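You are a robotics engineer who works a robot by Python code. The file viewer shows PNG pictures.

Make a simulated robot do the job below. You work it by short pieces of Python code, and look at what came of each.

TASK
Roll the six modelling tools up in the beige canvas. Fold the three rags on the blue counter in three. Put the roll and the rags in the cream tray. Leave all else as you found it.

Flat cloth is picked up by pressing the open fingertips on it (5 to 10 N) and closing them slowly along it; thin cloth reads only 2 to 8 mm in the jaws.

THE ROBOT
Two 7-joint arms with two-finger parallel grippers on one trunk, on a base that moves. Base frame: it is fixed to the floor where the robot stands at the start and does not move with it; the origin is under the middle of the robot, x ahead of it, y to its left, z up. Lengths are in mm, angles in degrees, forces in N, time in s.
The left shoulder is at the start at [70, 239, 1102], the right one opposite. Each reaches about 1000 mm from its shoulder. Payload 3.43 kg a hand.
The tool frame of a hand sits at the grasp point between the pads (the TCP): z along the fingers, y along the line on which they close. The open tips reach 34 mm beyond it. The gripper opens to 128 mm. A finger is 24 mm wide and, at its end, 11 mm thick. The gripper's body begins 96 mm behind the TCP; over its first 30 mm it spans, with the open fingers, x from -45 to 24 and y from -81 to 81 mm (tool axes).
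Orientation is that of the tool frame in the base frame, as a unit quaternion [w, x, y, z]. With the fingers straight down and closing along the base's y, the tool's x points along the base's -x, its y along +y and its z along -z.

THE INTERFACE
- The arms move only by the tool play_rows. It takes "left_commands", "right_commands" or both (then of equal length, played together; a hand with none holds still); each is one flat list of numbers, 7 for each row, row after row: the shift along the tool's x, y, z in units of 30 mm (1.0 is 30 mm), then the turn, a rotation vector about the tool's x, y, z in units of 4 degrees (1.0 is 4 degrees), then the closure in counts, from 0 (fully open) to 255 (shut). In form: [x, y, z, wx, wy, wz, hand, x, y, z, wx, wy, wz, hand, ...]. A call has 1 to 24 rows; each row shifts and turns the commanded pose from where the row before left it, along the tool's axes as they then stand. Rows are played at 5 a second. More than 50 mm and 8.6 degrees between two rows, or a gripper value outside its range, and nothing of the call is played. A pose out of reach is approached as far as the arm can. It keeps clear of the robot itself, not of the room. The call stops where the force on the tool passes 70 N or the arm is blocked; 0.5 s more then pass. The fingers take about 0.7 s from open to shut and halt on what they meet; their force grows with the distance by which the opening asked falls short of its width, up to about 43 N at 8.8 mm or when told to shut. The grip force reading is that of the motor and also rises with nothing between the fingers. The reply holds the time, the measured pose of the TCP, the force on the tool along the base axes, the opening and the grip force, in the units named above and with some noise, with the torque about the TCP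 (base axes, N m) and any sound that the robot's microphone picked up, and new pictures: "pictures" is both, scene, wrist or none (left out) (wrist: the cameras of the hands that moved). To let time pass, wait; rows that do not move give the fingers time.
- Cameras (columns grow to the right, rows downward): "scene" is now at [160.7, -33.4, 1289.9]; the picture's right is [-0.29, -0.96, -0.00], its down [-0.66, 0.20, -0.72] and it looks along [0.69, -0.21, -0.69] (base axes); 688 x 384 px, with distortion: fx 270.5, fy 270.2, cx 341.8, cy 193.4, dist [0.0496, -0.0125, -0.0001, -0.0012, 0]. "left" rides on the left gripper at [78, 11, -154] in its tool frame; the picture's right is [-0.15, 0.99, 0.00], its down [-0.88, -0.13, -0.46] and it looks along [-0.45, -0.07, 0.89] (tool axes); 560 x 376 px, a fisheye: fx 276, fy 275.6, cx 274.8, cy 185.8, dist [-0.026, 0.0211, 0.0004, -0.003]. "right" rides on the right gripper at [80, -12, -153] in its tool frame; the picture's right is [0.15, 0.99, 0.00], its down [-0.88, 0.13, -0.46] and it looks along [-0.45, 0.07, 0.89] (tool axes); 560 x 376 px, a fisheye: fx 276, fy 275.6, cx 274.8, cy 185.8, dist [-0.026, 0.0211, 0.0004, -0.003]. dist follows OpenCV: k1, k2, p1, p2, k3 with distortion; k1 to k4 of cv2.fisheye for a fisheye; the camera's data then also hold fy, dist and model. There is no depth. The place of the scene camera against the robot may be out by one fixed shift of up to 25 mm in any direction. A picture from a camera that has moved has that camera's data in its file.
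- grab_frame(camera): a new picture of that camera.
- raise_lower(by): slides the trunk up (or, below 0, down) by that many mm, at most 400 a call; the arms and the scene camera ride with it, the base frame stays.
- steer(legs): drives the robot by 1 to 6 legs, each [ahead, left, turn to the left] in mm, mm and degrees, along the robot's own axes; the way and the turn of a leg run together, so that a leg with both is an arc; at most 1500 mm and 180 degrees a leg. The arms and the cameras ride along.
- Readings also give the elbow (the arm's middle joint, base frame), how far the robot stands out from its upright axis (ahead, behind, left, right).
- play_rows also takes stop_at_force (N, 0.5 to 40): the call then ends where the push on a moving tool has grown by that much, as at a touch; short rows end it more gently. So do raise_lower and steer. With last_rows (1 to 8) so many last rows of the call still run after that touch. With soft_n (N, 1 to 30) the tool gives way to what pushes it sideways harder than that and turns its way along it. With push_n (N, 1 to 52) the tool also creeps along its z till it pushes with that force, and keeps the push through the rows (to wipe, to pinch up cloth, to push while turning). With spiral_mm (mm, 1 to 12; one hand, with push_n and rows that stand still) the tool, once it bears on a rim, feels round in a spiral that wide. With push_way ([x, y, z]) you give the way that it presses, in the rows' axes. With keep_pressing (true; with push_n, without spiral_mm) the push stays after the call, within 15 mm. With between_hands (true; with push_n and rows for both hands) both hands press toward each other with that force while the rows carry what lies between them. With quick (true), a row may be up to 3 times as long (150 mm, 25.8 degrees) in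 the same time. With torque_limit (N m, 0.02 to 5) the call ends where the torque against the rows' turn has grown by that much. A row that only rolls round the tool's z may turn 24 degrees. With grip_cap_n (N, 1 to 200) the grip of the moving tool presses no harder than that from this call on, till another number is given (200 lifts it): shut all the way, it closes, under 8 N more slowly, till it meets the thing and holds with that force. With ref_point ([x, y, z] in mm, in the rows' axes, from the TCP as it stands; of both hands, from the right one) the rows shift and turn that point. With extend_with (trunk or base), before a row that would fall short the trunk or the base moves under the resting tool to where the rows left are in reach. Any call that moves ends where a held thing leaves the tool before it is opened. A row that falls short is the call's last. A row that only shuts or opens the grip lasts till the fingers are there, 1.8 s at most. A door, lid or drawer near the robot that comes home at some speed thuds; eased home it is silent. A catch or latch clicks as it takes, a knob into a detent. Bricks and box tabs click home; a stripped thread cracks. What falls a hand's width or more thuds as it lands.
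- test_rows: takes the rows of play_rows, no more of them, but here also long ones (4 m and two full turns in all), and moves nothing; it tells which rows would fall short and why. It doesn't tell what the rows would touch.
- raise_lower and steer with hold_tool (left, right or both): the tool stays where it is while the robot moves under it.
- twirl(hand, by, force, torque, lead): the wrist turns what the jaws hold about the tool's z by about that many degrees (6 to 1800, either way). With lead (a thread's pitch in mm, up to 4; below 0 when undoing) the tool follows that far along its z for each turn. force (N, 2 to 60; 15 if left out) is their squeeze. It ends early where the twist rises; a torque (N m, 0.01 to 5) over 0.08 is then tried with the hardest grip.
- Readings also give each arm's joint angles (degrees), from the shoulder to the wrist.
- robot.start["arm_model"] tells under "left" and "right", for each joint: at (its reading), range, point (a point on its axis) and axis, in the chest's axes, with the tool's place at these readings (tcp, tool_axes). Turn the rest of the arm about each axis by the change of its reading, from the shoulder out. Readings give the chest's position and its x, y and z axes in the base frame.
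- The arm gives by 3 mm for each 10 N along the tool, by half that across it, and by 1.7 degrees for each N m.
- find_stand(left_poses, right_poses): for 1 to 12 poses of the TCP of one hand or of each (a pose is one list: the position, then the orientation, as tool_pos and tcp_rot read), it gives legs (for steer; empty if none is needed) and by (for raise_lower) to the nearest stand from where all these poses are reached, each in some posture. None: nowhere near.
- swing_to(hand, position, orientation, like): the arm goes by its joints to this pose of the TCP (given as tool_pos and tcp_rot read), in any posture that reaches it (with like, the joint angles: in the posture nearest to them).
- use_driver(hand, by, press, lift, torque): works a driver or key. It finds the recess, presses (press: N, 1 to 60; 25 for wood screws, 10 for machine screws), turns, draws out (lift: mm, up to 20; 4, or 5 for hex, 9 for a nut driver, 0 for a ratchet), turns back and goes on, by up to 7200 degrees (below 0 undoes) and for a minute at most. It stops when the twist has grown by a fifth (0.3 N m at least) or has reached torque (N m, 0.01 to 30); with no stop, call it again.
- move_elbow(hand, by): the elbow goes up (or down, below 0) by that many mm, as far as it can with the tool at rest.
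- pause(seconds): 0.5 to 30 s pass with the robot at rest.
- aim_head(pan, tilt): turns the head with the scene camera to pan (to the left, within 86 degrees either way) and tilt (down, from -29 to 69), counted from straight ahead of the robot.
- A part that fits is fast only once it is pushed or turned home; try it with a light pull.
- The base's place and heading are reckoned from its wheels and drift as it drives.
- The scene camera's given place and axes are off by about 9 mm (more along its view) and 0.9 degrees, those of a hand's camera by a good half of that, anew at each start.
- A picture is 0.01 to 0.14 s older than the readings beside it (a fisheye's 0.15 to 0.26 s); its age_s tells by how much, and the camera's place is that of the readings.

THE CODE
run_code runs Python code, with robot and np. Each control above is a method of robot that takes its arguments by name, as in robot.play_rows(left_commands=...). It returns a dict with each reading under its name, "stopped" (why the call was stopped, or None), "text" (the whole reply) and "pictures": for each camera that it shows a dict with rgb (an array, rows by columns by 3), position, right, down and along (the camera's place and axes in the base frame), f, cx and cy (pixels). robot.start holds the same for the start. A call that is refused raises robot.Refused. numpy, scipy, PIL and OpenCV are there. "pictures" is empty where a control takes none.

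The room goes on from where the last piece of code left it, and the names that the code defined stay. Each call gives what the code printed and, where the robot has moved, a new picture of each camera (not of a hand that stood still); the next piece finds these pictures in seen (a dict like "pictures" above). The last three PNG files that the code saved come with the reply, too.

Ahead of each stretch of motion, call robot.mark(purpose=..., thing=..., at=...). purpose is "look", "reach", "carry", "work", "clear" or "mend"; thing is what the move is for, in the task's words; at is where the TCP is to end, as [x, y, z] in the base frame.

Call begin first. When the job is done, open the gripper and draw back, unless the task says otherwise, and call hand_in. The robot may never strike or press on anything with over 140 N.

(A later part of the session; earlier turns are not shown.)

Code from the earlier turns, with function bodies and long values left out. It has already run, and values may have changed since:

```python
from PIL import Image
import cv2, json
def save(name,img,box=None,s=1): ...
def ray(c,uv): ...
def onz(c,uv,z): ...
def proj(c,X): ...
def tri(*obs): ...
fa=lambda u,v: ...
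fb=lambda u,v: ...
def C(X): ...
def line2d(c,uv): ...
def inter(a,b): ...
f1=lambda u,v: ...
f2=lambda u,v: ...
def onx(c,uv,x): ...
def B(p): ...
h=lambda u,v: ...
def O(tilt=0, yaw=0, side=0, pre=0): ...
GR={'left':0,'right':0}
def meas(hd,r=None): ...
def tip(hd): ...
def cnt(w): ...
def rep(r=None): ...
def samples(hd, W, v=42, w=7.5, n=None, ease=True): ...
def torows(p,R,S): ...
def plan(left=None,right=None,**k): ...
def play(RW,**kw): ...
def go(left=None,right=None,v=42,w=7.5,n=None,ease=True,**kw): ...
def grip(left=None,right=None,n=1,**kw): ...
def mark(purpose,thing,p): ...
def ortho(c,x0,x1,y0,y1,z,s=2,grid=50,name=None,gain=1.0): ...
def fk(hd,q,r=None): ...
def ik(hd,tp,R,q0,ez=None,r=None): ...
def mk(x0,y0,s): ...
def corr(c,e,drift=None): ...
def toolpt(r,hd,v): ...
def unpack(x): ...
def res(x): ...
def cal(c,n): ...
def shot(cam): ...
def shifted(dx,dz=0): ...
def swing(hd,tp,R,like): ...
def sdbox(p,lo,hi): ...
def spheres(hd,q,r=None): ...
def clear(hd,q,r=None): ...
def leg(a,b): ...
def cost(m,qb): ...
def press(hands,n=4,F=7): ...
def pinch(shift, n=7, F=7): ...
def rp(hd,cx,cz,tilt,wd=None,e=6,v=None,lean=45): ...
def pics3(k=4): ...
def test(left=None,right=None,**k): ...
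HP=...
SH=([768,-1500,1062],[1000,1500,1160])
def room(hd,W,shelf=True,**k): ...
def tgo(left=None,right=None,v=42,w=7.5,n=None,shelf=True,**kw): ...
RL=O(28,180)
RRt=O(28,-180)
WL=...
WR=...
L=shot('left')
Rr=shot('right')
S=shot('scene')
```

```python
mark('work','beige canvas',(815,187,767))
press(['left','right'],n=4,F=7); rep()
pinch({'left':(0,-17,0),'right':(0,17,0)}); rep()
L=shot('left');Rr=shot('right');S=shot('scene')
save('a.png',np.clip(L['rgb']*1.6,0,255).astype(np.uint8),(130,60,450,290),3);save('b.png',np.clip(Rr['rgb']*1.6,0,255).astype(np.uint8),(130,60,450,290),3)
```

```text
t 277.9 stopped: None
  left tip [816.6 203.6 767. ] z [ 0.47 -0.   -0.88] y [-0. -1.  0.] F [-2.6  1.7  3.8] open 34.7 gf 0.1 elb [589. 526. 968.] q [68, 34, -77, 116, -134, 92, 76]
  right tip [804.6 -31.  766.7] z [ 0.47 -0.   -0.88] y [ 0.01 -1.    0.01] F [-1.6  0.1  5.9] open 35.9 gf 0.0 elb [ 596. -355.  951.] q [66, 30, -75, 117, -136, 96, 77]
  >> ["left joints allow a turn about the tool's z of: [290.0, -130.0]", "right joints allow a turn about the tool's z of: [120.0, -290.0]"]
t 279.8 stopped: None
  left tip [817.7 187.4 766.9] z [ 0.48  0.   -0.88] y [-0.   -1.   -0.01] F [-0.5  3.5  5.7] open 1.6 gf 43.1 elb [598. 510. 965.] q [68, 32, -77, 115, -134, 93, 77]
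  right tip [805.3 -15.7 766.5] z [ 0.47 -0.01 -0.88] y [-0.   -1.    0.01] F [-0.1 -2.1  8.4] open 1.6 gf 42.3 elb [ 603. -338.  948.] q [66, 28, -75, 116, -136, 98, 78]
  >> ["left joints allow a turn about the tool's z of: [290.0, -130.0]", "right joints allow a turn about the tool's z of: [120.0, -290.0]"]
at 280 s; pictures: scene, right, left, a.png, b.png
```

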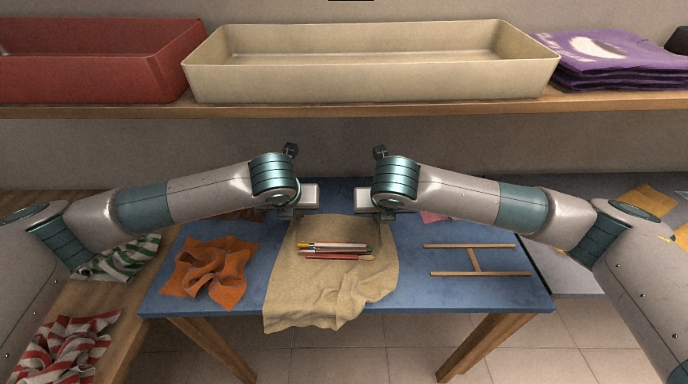

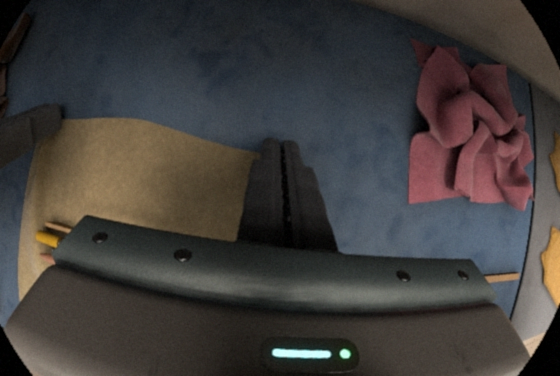

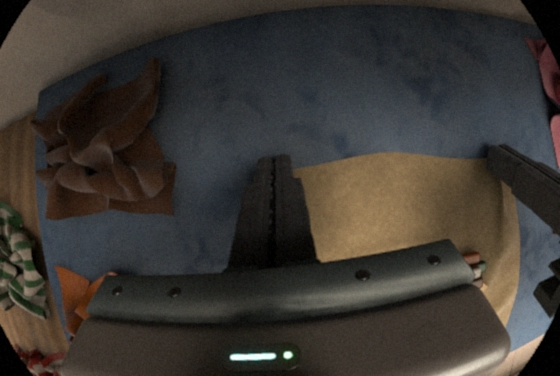

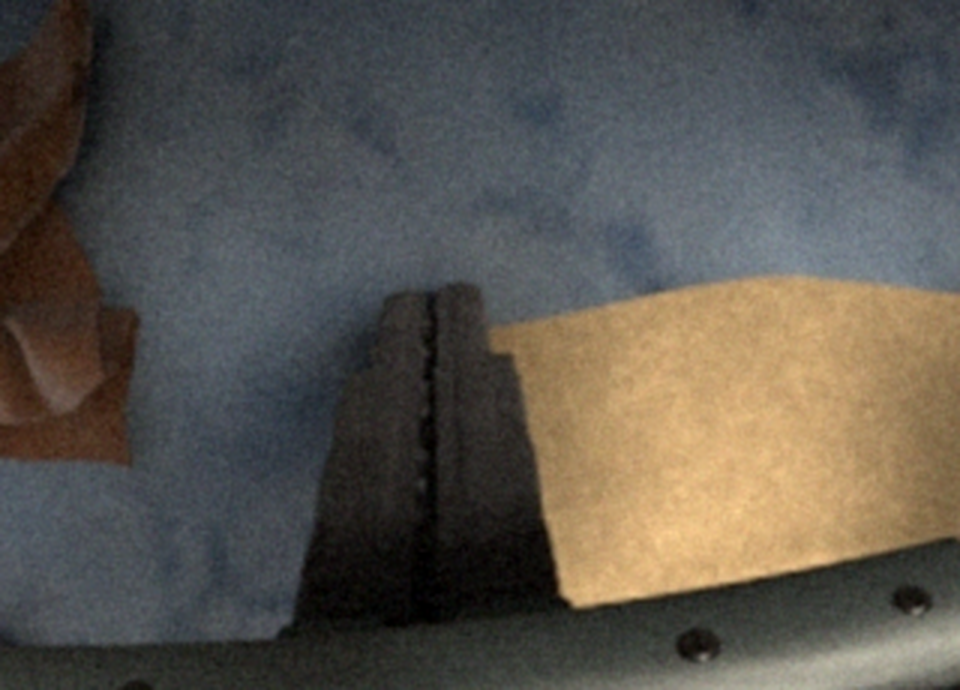

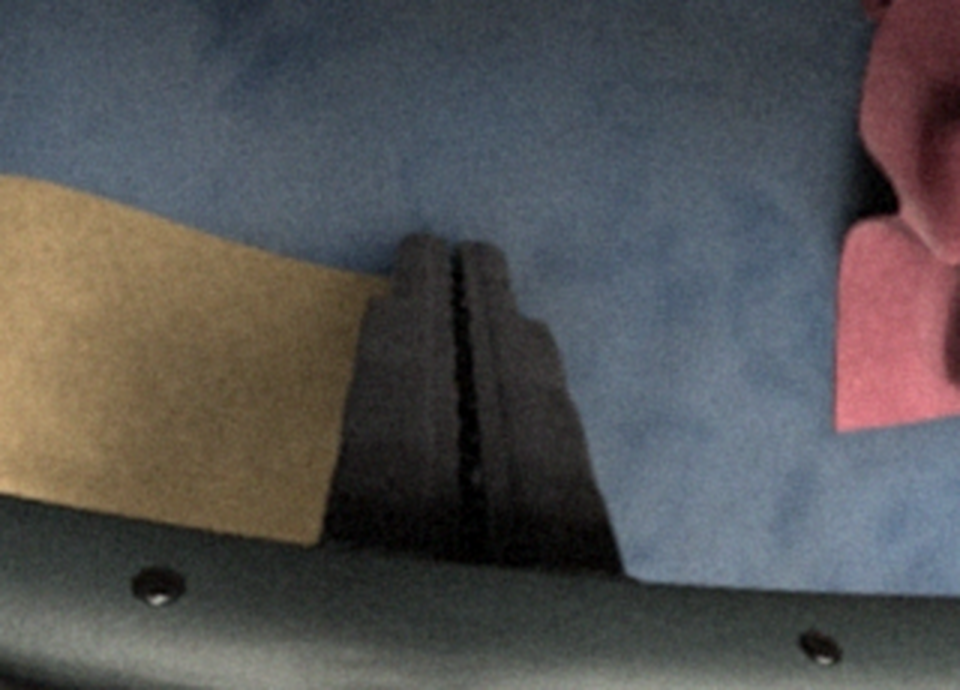

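```python
WL=[((826,187.5,774),O(31,180),None,10),((865,188,777),O(39,180),None,16),((918,188,777),O(44,180),None,16)]
WR=[((814,-16,774),O(31,-180),None,10),((853,-16.5,777),O(39,-180),None,16),((908,-17,777),O(44,-180),None,16)]
print(room('left',WL),room('right',WR))
mark('work','beige canvas',(918,188,777))
tgo(WL,WR); rep()
L=shot('left');Rr=shot('right');S=shot('scene')
ortho(S,540,940,-120,280,765,s=3,grid=50,name='c.png',gain=1.2)
```

```text
[26. 85. 57.] [30. 95. 57.]
t 282.2 stopped: None
  left tip [918.4 186.8 773.4] z [ 0.69 -0.   -0.72] y [ 0. -1.  0.] F [-1.9  1.5  0. ] open 1.6 gf 42.8 elb [599. 501. 958.] q [68, 30, -80, 106, -151, 81, 75]
  right tip [908.1 -15.3 772.8] z [ 0.69 -0.   -0.72] y [ 0. -1.  0.] F [-0.5  0.5  0.5] open 1.6 gf 42.2 elb [ 604. -333.  942.] q [66, 27, -77, 106, -153, 85, 74]
  >> ["left joints allow a turn about the tool's z of: [300.0, -120.0]", "right joints allow a turn about the tool's z of: [110.0, -300.0]"]
at 282 s; pictures: scene, right, left, c.png
```

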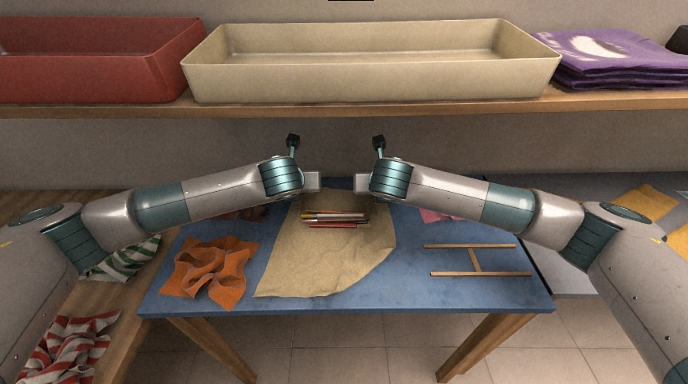

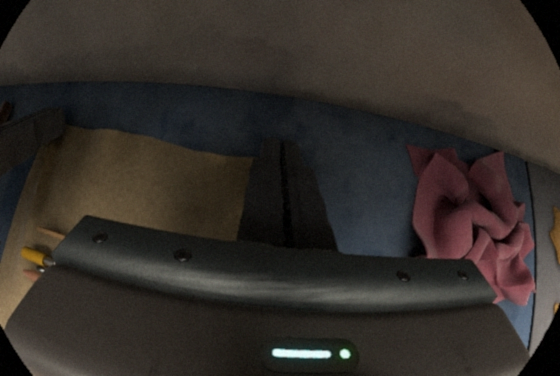

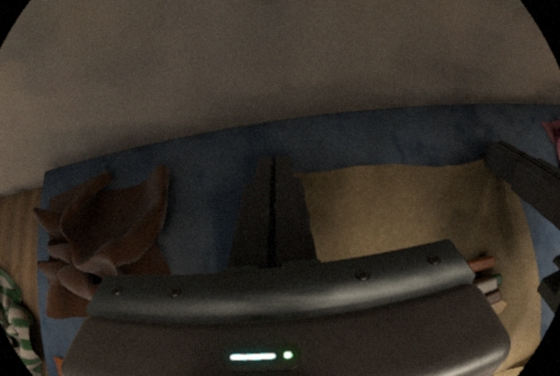

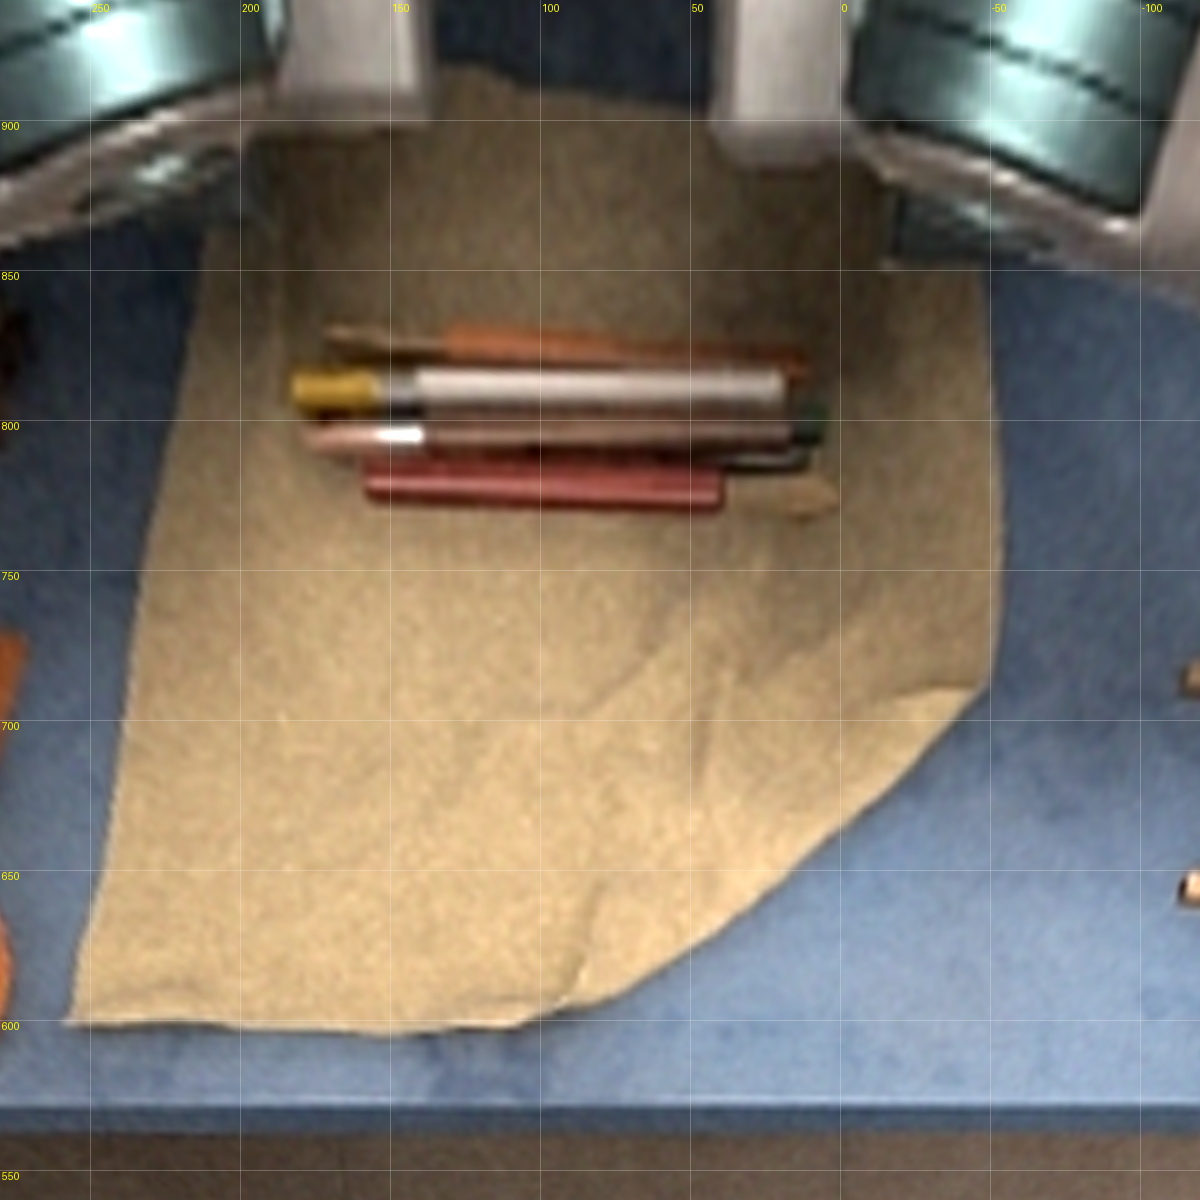

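```python
def arc(y,dx,yaw):
    R=O(44,yaw); off=np.array([8,0,7.6])
    P=[(898,788),(876,814),(842,830),(806,826),(778,806),(762,786),(756,770)]
    return [(np.array([x+dx*(1 if i<2 else .6),y,z])+off,R,None,18 if i<5 else 10) for i,(x,z) in enumerate(P)]
WL=arc(188,3,180); WR=arc(-16,-4,-180)
print(room('left',WL),room('right',WR))
mark('work','beige canvas',WL[-1][0])
tgo(WL,WR); rep()
L=shot('left');Rr=shot('right');S=shot('scene')
save('a.png',np.clip(L['rgb']*1.5,0,255).astype(np.uint8),(130,30,560,290),2.6);save('b.png',np.clip(Rr['rgb']*1.5,0,255).astype(np.uint8),(0,30,430,290),2.6)
ortho(S,540,940,-120,280,765,s=3,grid=50,name='c.png',gain=1.2)
```

```text
[-1. 88. 57.] [-1. 96. 57.]
Traceback (most recent call last):
  File "code67", line 8, in <module>
    tgo(WL,WR); rep()
    ~~~^^^^^^^
  File "code49", line 15, in tgo
    assert (m[0]>-1 or not shelf) and m[1]>0 and m[2]>0,(hd,'shelf,wall,table',m)
           ^^^^^^^^^^^^^^^^^^^^^^^^^^^^^^^^^^^^^^^^^^^^
AssertionError: ('left', 'shelf,wall,table', array([-1., 88., 57.]))
at 282 s; pictures: none, as the robot has not moved
```

```python
def arc(y,dx,yaw):
    R=O(44,yaw); off=np.array([8,0,7.6])
    P=[(896,783),(872,803),(840,816),(806,816),(778,802),(762,785),(756,770)]
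    return [(np.array([x+dx*(1 if i<2 else .6),y,z])+off,R,None,18 if i<5 else 10) for i,(x,z) in enumerate(P)]
WL=arc(188,3,180); WR=arc(-16,-4,-180)
print(room('left',WL),room('right',WR),SH,HP.round())
mark('work','beige canvas',WL[-1][0])
tgo(WL,WR); rep()
L=shot('left');Rr=shot('right');S=shot('scene')
save('a.png',np.clip(L['rgb']*1.5,0,255).astype(np.uint8),(130,30,560,290),2.6);save('b.png',np.clip(Rr['rgb']*1.5,0,255).astype(np.uint8),(0,30,430,290),2.6)
ortho(S,540,940,-120,280,765,s=3,grid=50,name='c.png',gain=1.2)
```

```text
[13. 89. 57.] [14. 98. 57.] ([768, -1500, 1062], [1000, 1500, 1160]) [[ -45.  -81.  -96.]
 [ -45.  -81. -156.]
 [ -45.   81.  -96.]
 [ -45.   81. -156.]
 [  24.  -81.  -96.]
 [  24.  -81. -156.]
 [  24.   81.  -96.]
 [  24.   81. -156.]
 [ 103.  -35. -135.]
 [ 103.  -35. -180.]
 [ 103.   35. -135.]
 [ 103.   35. -180.]
 [ -90.  -22. -125.]
 [ -90.  -22. -170.]
 [ -90.   22. -125.]
 [ -90.   22. -170.]]
t 285.4 stopped: None
  left tip [766.1 188.8 778.7] z [ 0.69 -0.   -0.72] y [-0. -1.  0.] F [-0.3  2.2  0.1] open 1.6 gf 42.9 elb [576. 525. 935.] q [63, 34, -82, 132, -156, 100, 88]
  right tip [761.8 -16.5 777.1] z [ 0.69  0.01 -0.72] y [ 0.   -1.   -0.01] F [0.4 0.8 1.1] open 1.6 gf 43.1 elb [ 597. -356.  952.] q [68, 30, -88, 132, -155, 100, 93]
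  >> ["left joints allow a turn about the tool's z of: [310.0, -100.0]", "right joints allow a turn about the tool's z of: [100.0, -320.0]"]
at 286 s; pictures: scene, right, left, a.png, b.png, c.png
```

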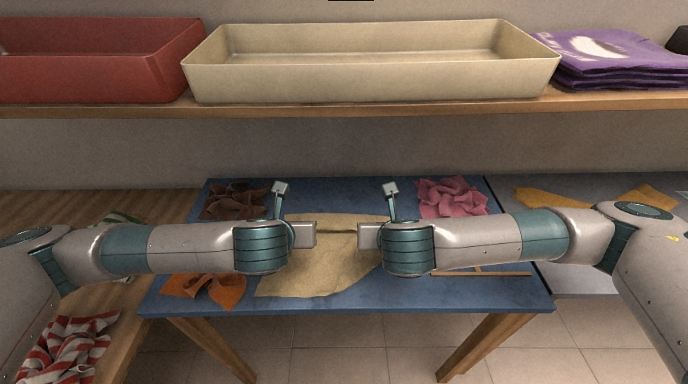

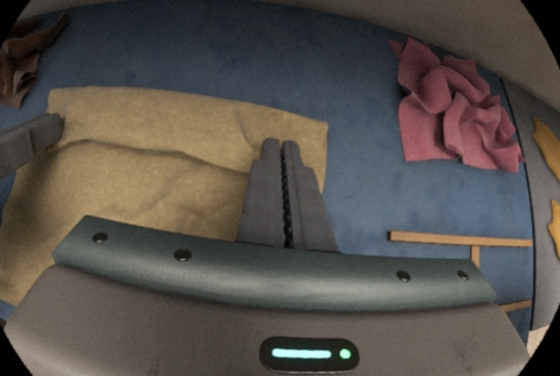

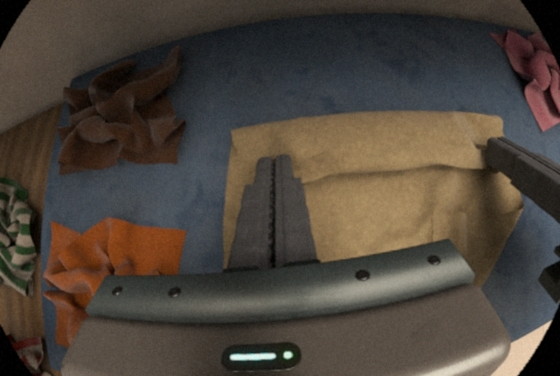

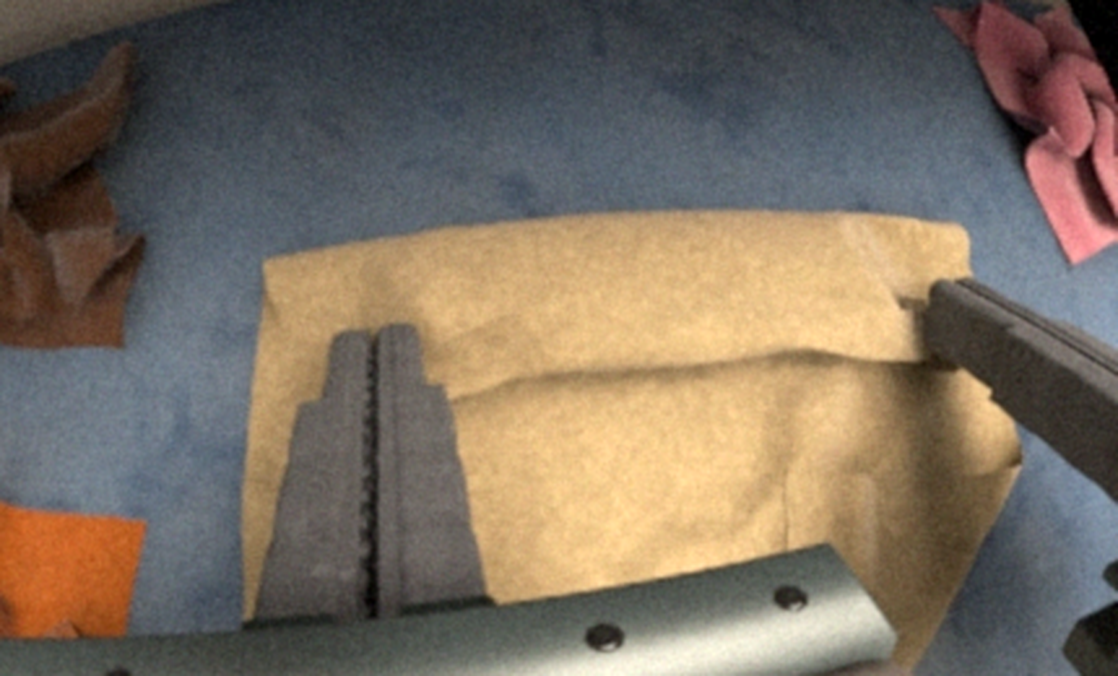

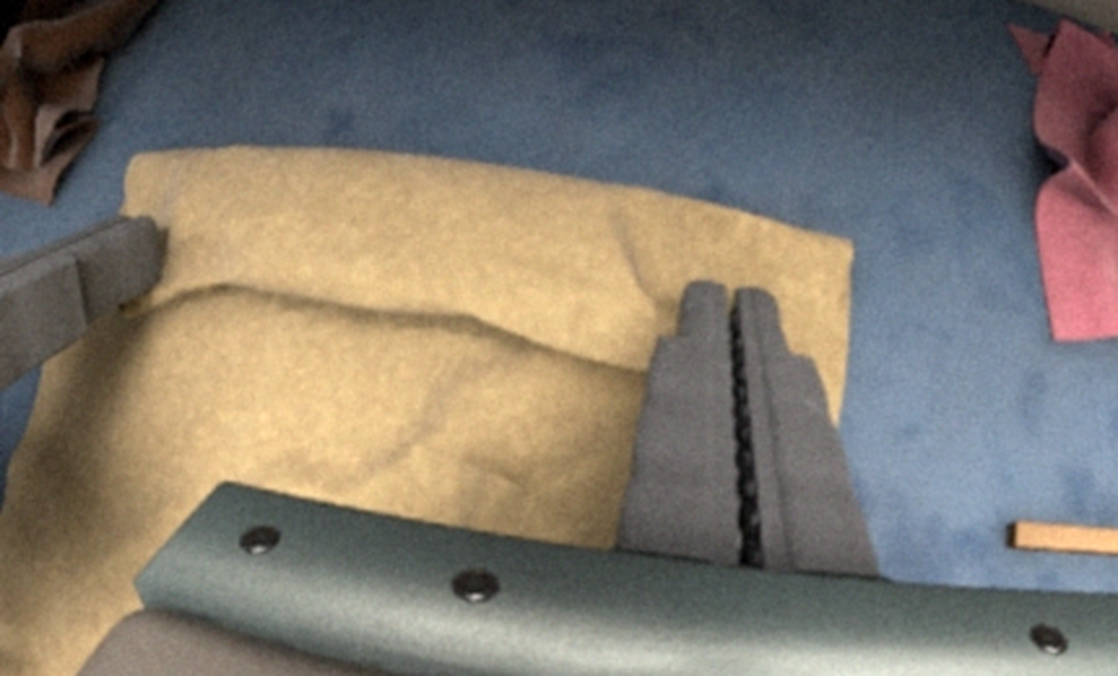

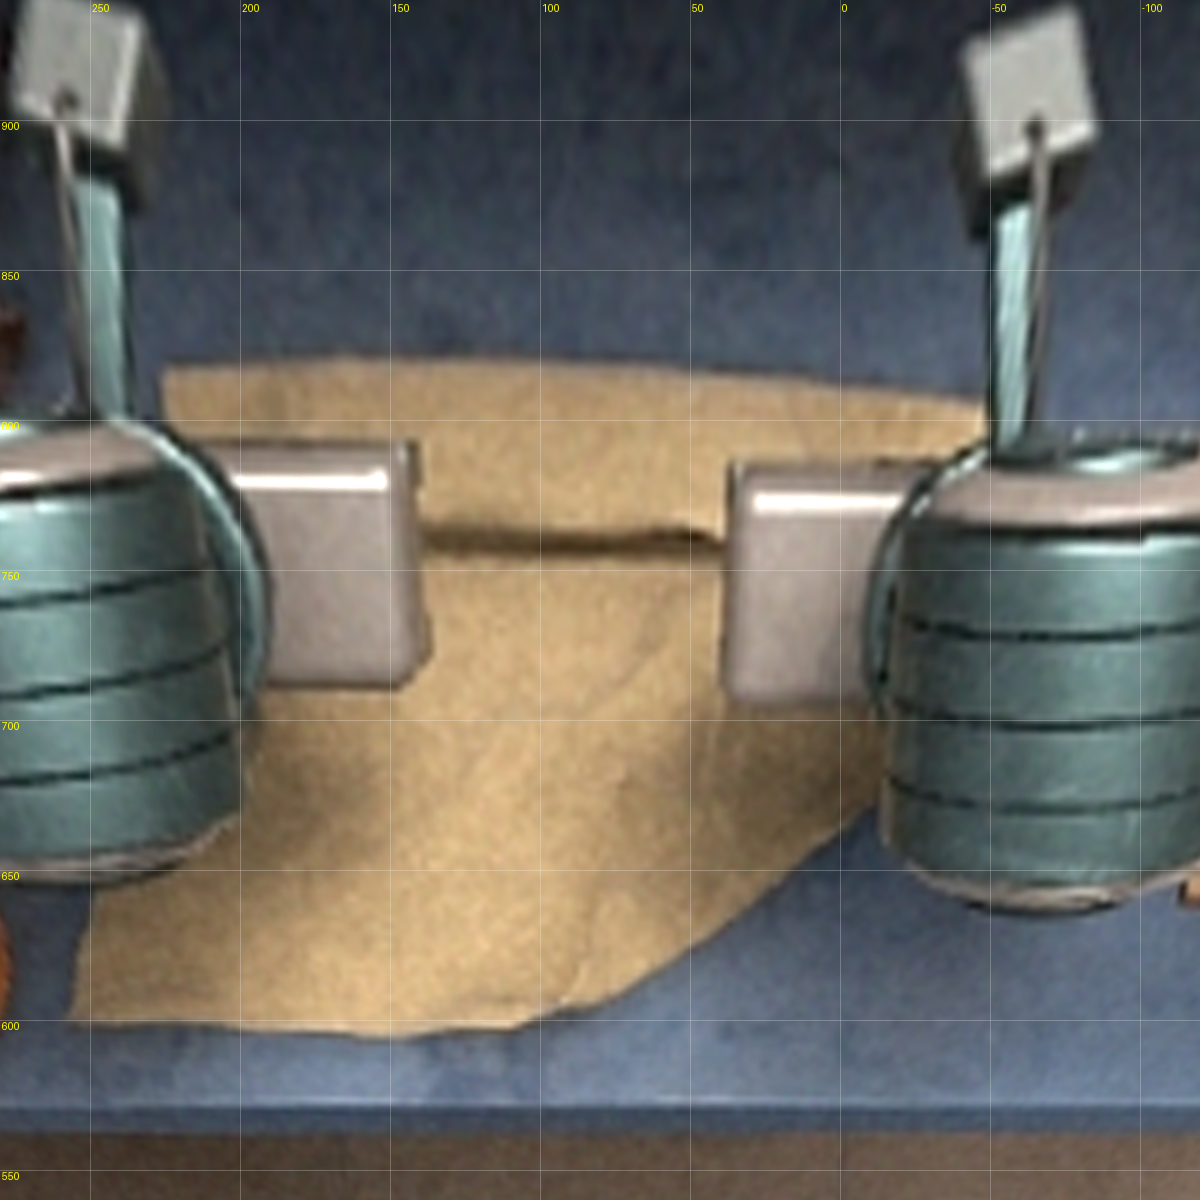

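```python
def avg(cam,n=6):
    cs=[shot(cam) for _ in range(n)]; c=cs[-1]; c['rgb']=np.mean([k['rgb'].astype(float) for k in cs],0).round().astype(np.uint8); return c
def enh(im,name,lo=None,hi=None):
    a=np.array(im.convert('RGB')); lab=cv2.cvtColor(a,cv2.COLOR_RGB2LAB); lab[...,0]=cv2.createCLAHE(3.0,(4,4)).apply(lab[...,0]); Image.fromarray(cv2.cvtColor(lab,cv2.COLOR_LAB2RGB)).save(name)
L=avg('left',4);Rr=avg('right',4);S=avg('scene',4)
enh(ortho(L,600,840,-90,180,765,s=4,grid=20),'a.png');enh(ortho(Rr,600,840,-90,180,765,s=4,grid=20),'b.png');enh(ortho(S,580,820,-90,180,765,s=4,grid=20),'c.png')
```

```text
at 286 s; pictures: a.png, b.png, c.png
```

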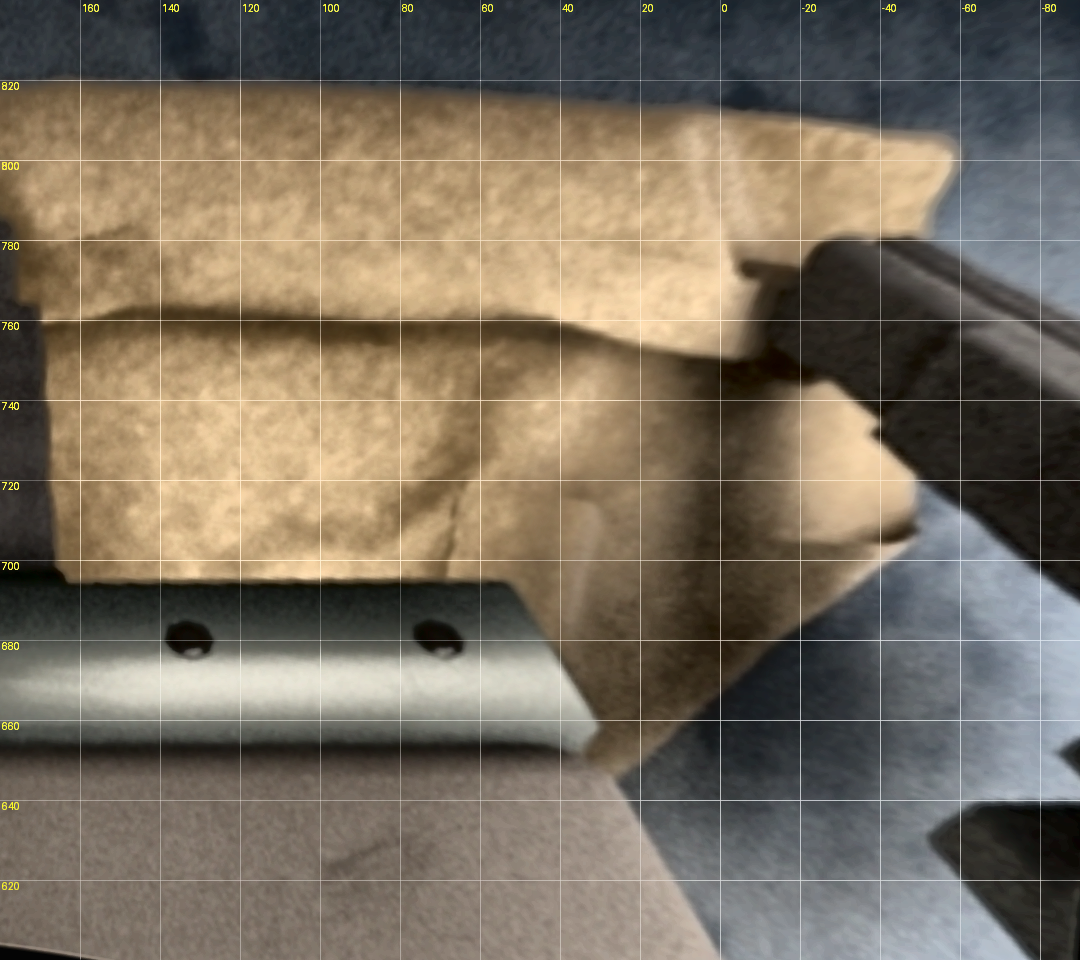

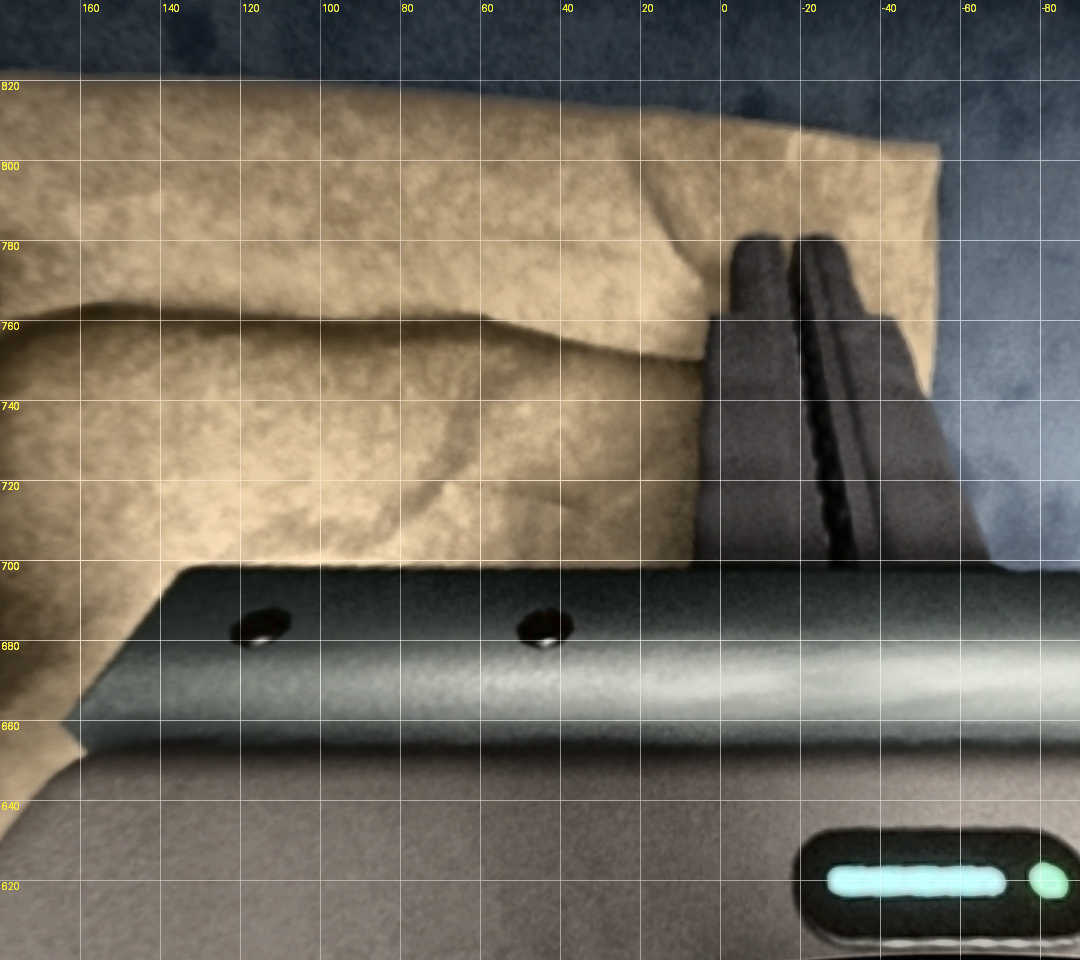

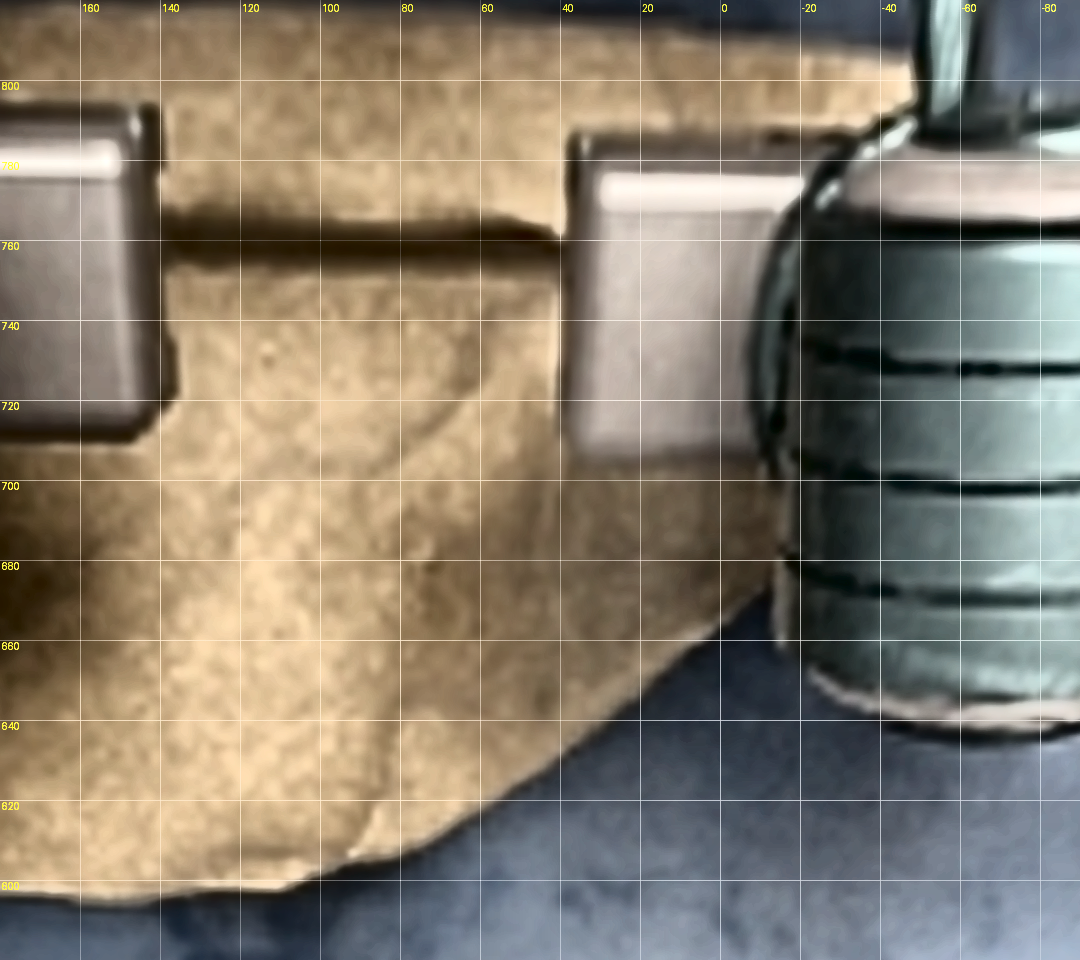

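```python
RS=O(0,-145,pre=-15)
nn=np.array([-0.814,-0.581,0])
WL=[((765,188.8,771),O(44,180),None,2)]
WR=[((761,-16.5,778),O(44,-180),16,1),((738,-8,800),O(36,-176,pre=-2),16,14),((712,55,790),O(4,-148,pre=-13),0),((711,61,768),RS,0,10)]
mark('reach','beige canvas',(711,61,768))
grip(right=16)
WR=WR[1:]
tgo(WL,WR); rep()
def stroke(D,F=3,v=10,lead=3,**kw):
    # D: {hand: counter-frame shift}, pressing straight down
    n=int(np.ceil(max(np.linalg.norm(d) for d in D.values())/v)); RW={}
    for hd,d in D.items():
        p,R=meas(hd); rw=np.zeros((lead+n,7)); rw[lead:,:3]=R.inv().apply(np.array(d,float))/30/max(n,1); rw[:,6]=GR[hd]; RW[hd]=rw
    if len(D)==1: kw['push_way']=[float(x) for x in R.inv().apply([0,0,-1])]
    return play(RW,push_n=F,**kw)
L=avg('left',2);Rr=avg('right',2);S=avg('scene',2)
enh(ortho(L,600,840,-90,180,765,s=4,grid=20),'a.png');enh(ortho(Rr,600,840,-90,180,765,s=4,grid=20),'b.png')
```

```text
t 288.8 stopped: None
  left tip [765.5 188.7 771.3] z [ 0.69  0.   -0.72] y [ 0. -1. -0.] F [-1.   1.5  4.1] open 1.6 gf 43.0 elb [574. 524. 931.] q [63, 34, -83, 132, -158, 100, 88]
  right tip [711.   60.9 768.2] z [ 0.21  0.14 -0.97] y [ 0.58 -0.82  0.01] F [-0.5  0.7  0.7] open 0.0 gf 31.4 elb [ 635. -316. 1023.] q [79, 25, -88, 118, -113, 85, 58]
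  >> ["left joints allow a turn about the tool's z of: [310.0, -100.0]", "right joints allow a turn about the tool's z of: [130.0, -240.0]"]
at 289 s; pictures: scene, right, left, a.png, b.png
```

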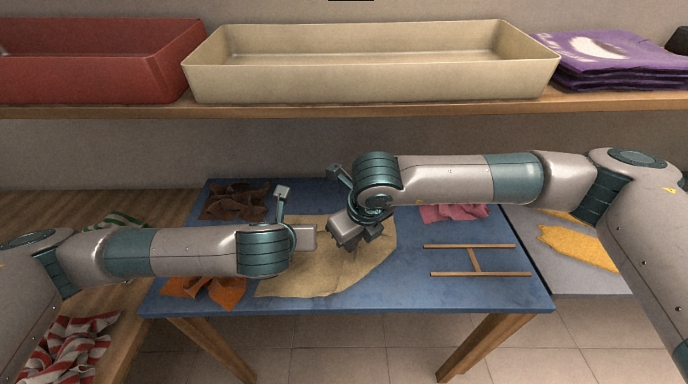

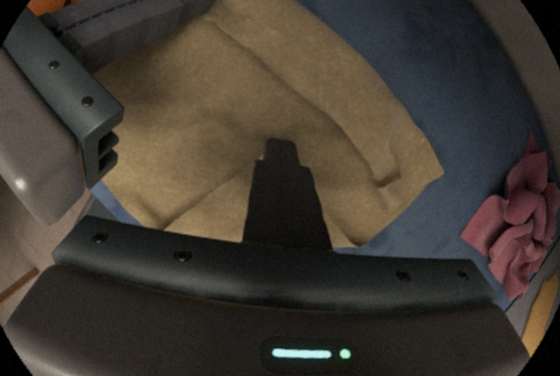

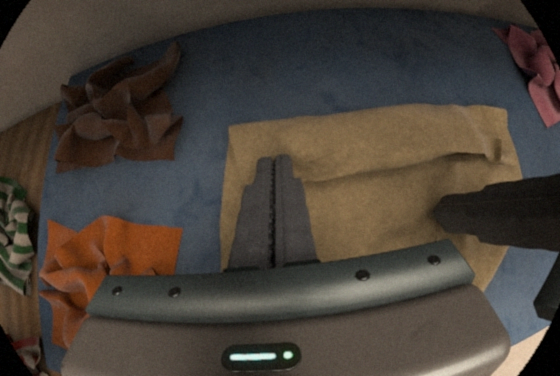

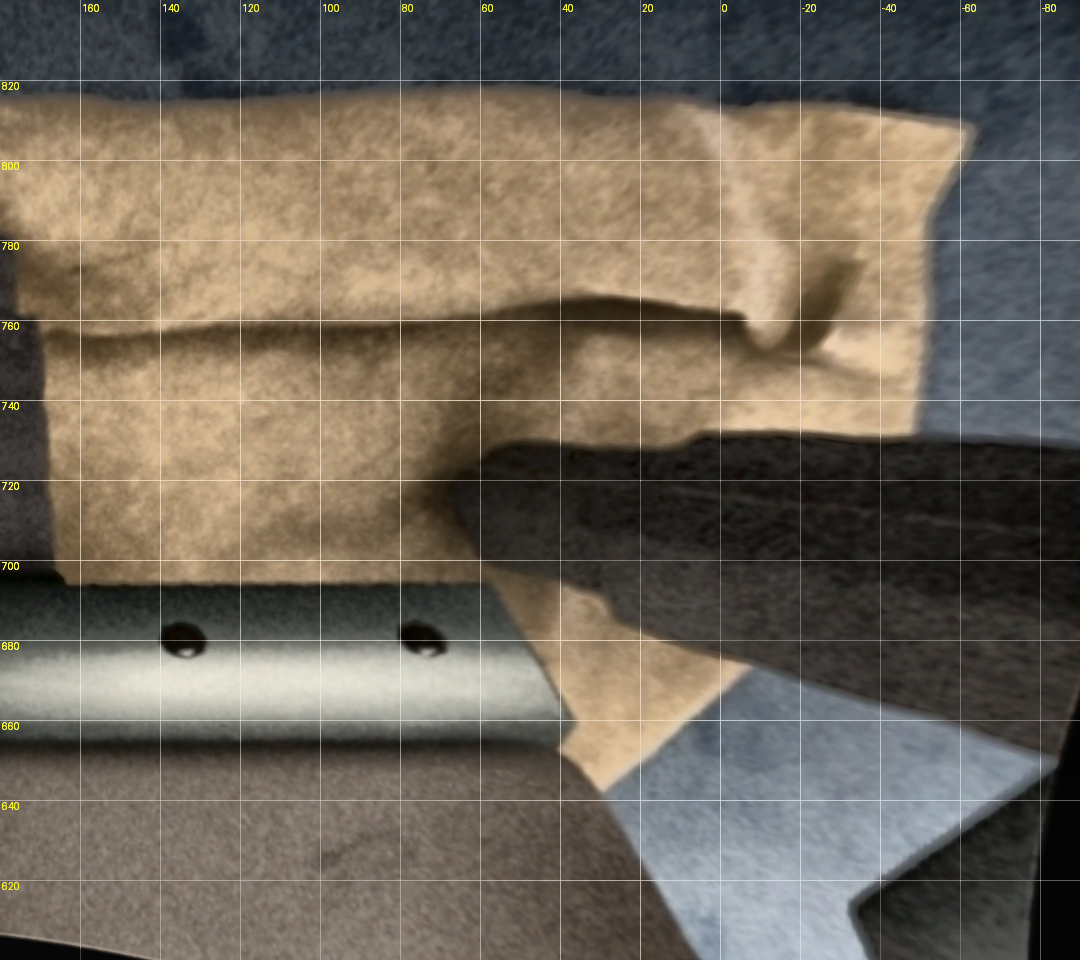

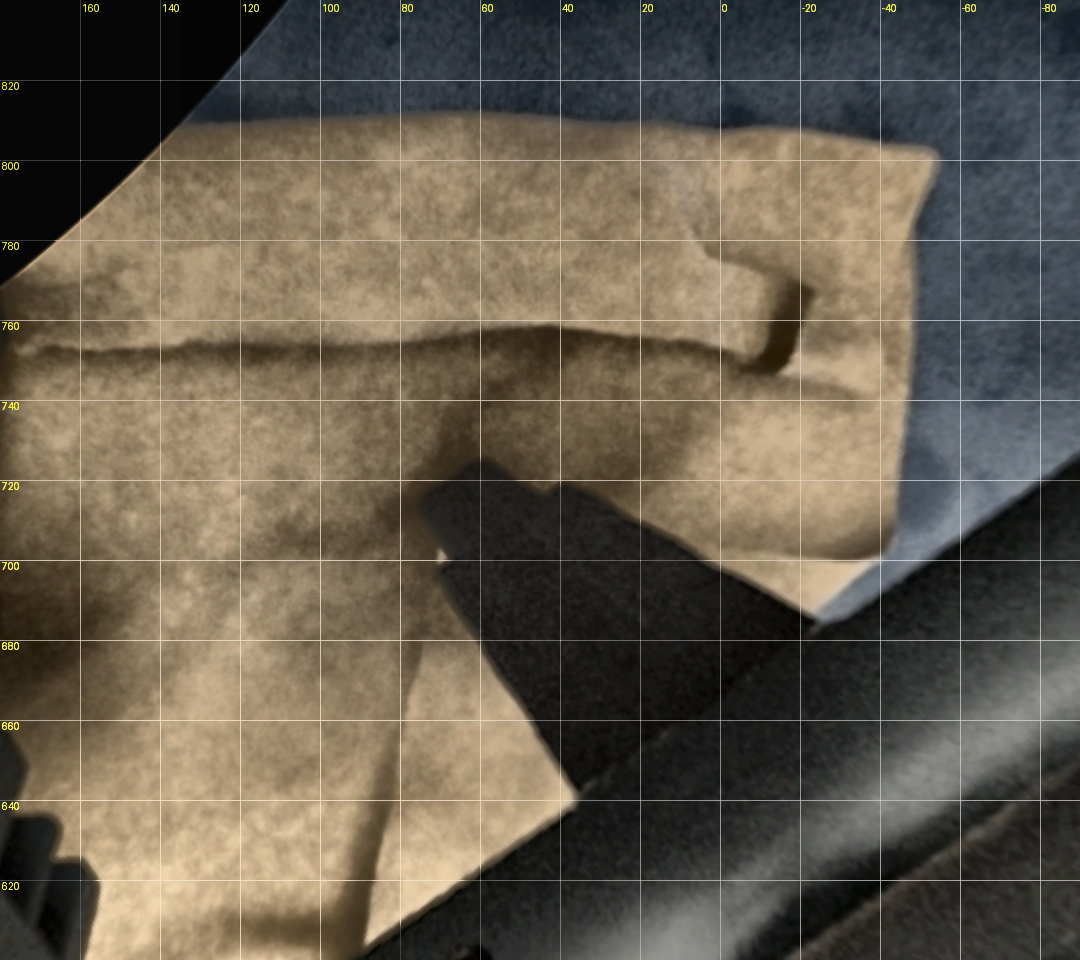

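```python
mark('work','beige canvas',np.array([711,61,766])+nn*140)
stroke({'right':nn*50},F=3,v=10,lead=3); rep()
L=avg('left',2);Rr=avg('right',2);S=avg('scene',2)
enh(ortho(L,600,840,-90,180,765,s=4,grid=20),'a.png');enh(ortho(Rr,560,800,-90,180,765,s=4,grid=20),'b.png');enh(ortho(S,570,840,-90,180,765,s=4,grid=20),'c.png')
```

```text
t 291.1 stopped: None
  left tip [765.4 188.8 771.2] z [ 0.69  0.   -0.72] y [ 0. -1. -0.] F [-1.4  1.3  4.6] open 1.6 gf 42.5 elb [574. 525. 931.] q [63, 34, -83, 132, -158, 100, 88]
  right tip [669.9  32.1 764.4] z [ 0.21  0.15 -0.97] y [ 0.58 -0.82  0.  ] F [1.  1.1 2.6] open 0.0 gf 31.1 elb [ 622. -344. 1015.] q [77, 29, -88, 127, -115, 86, 62]
  >> ["right joints allow a turn about the tool's z of: [120.0, -260.0]"]
at 291 s; pictures: scene, right, a.png, b.png, c.png
```

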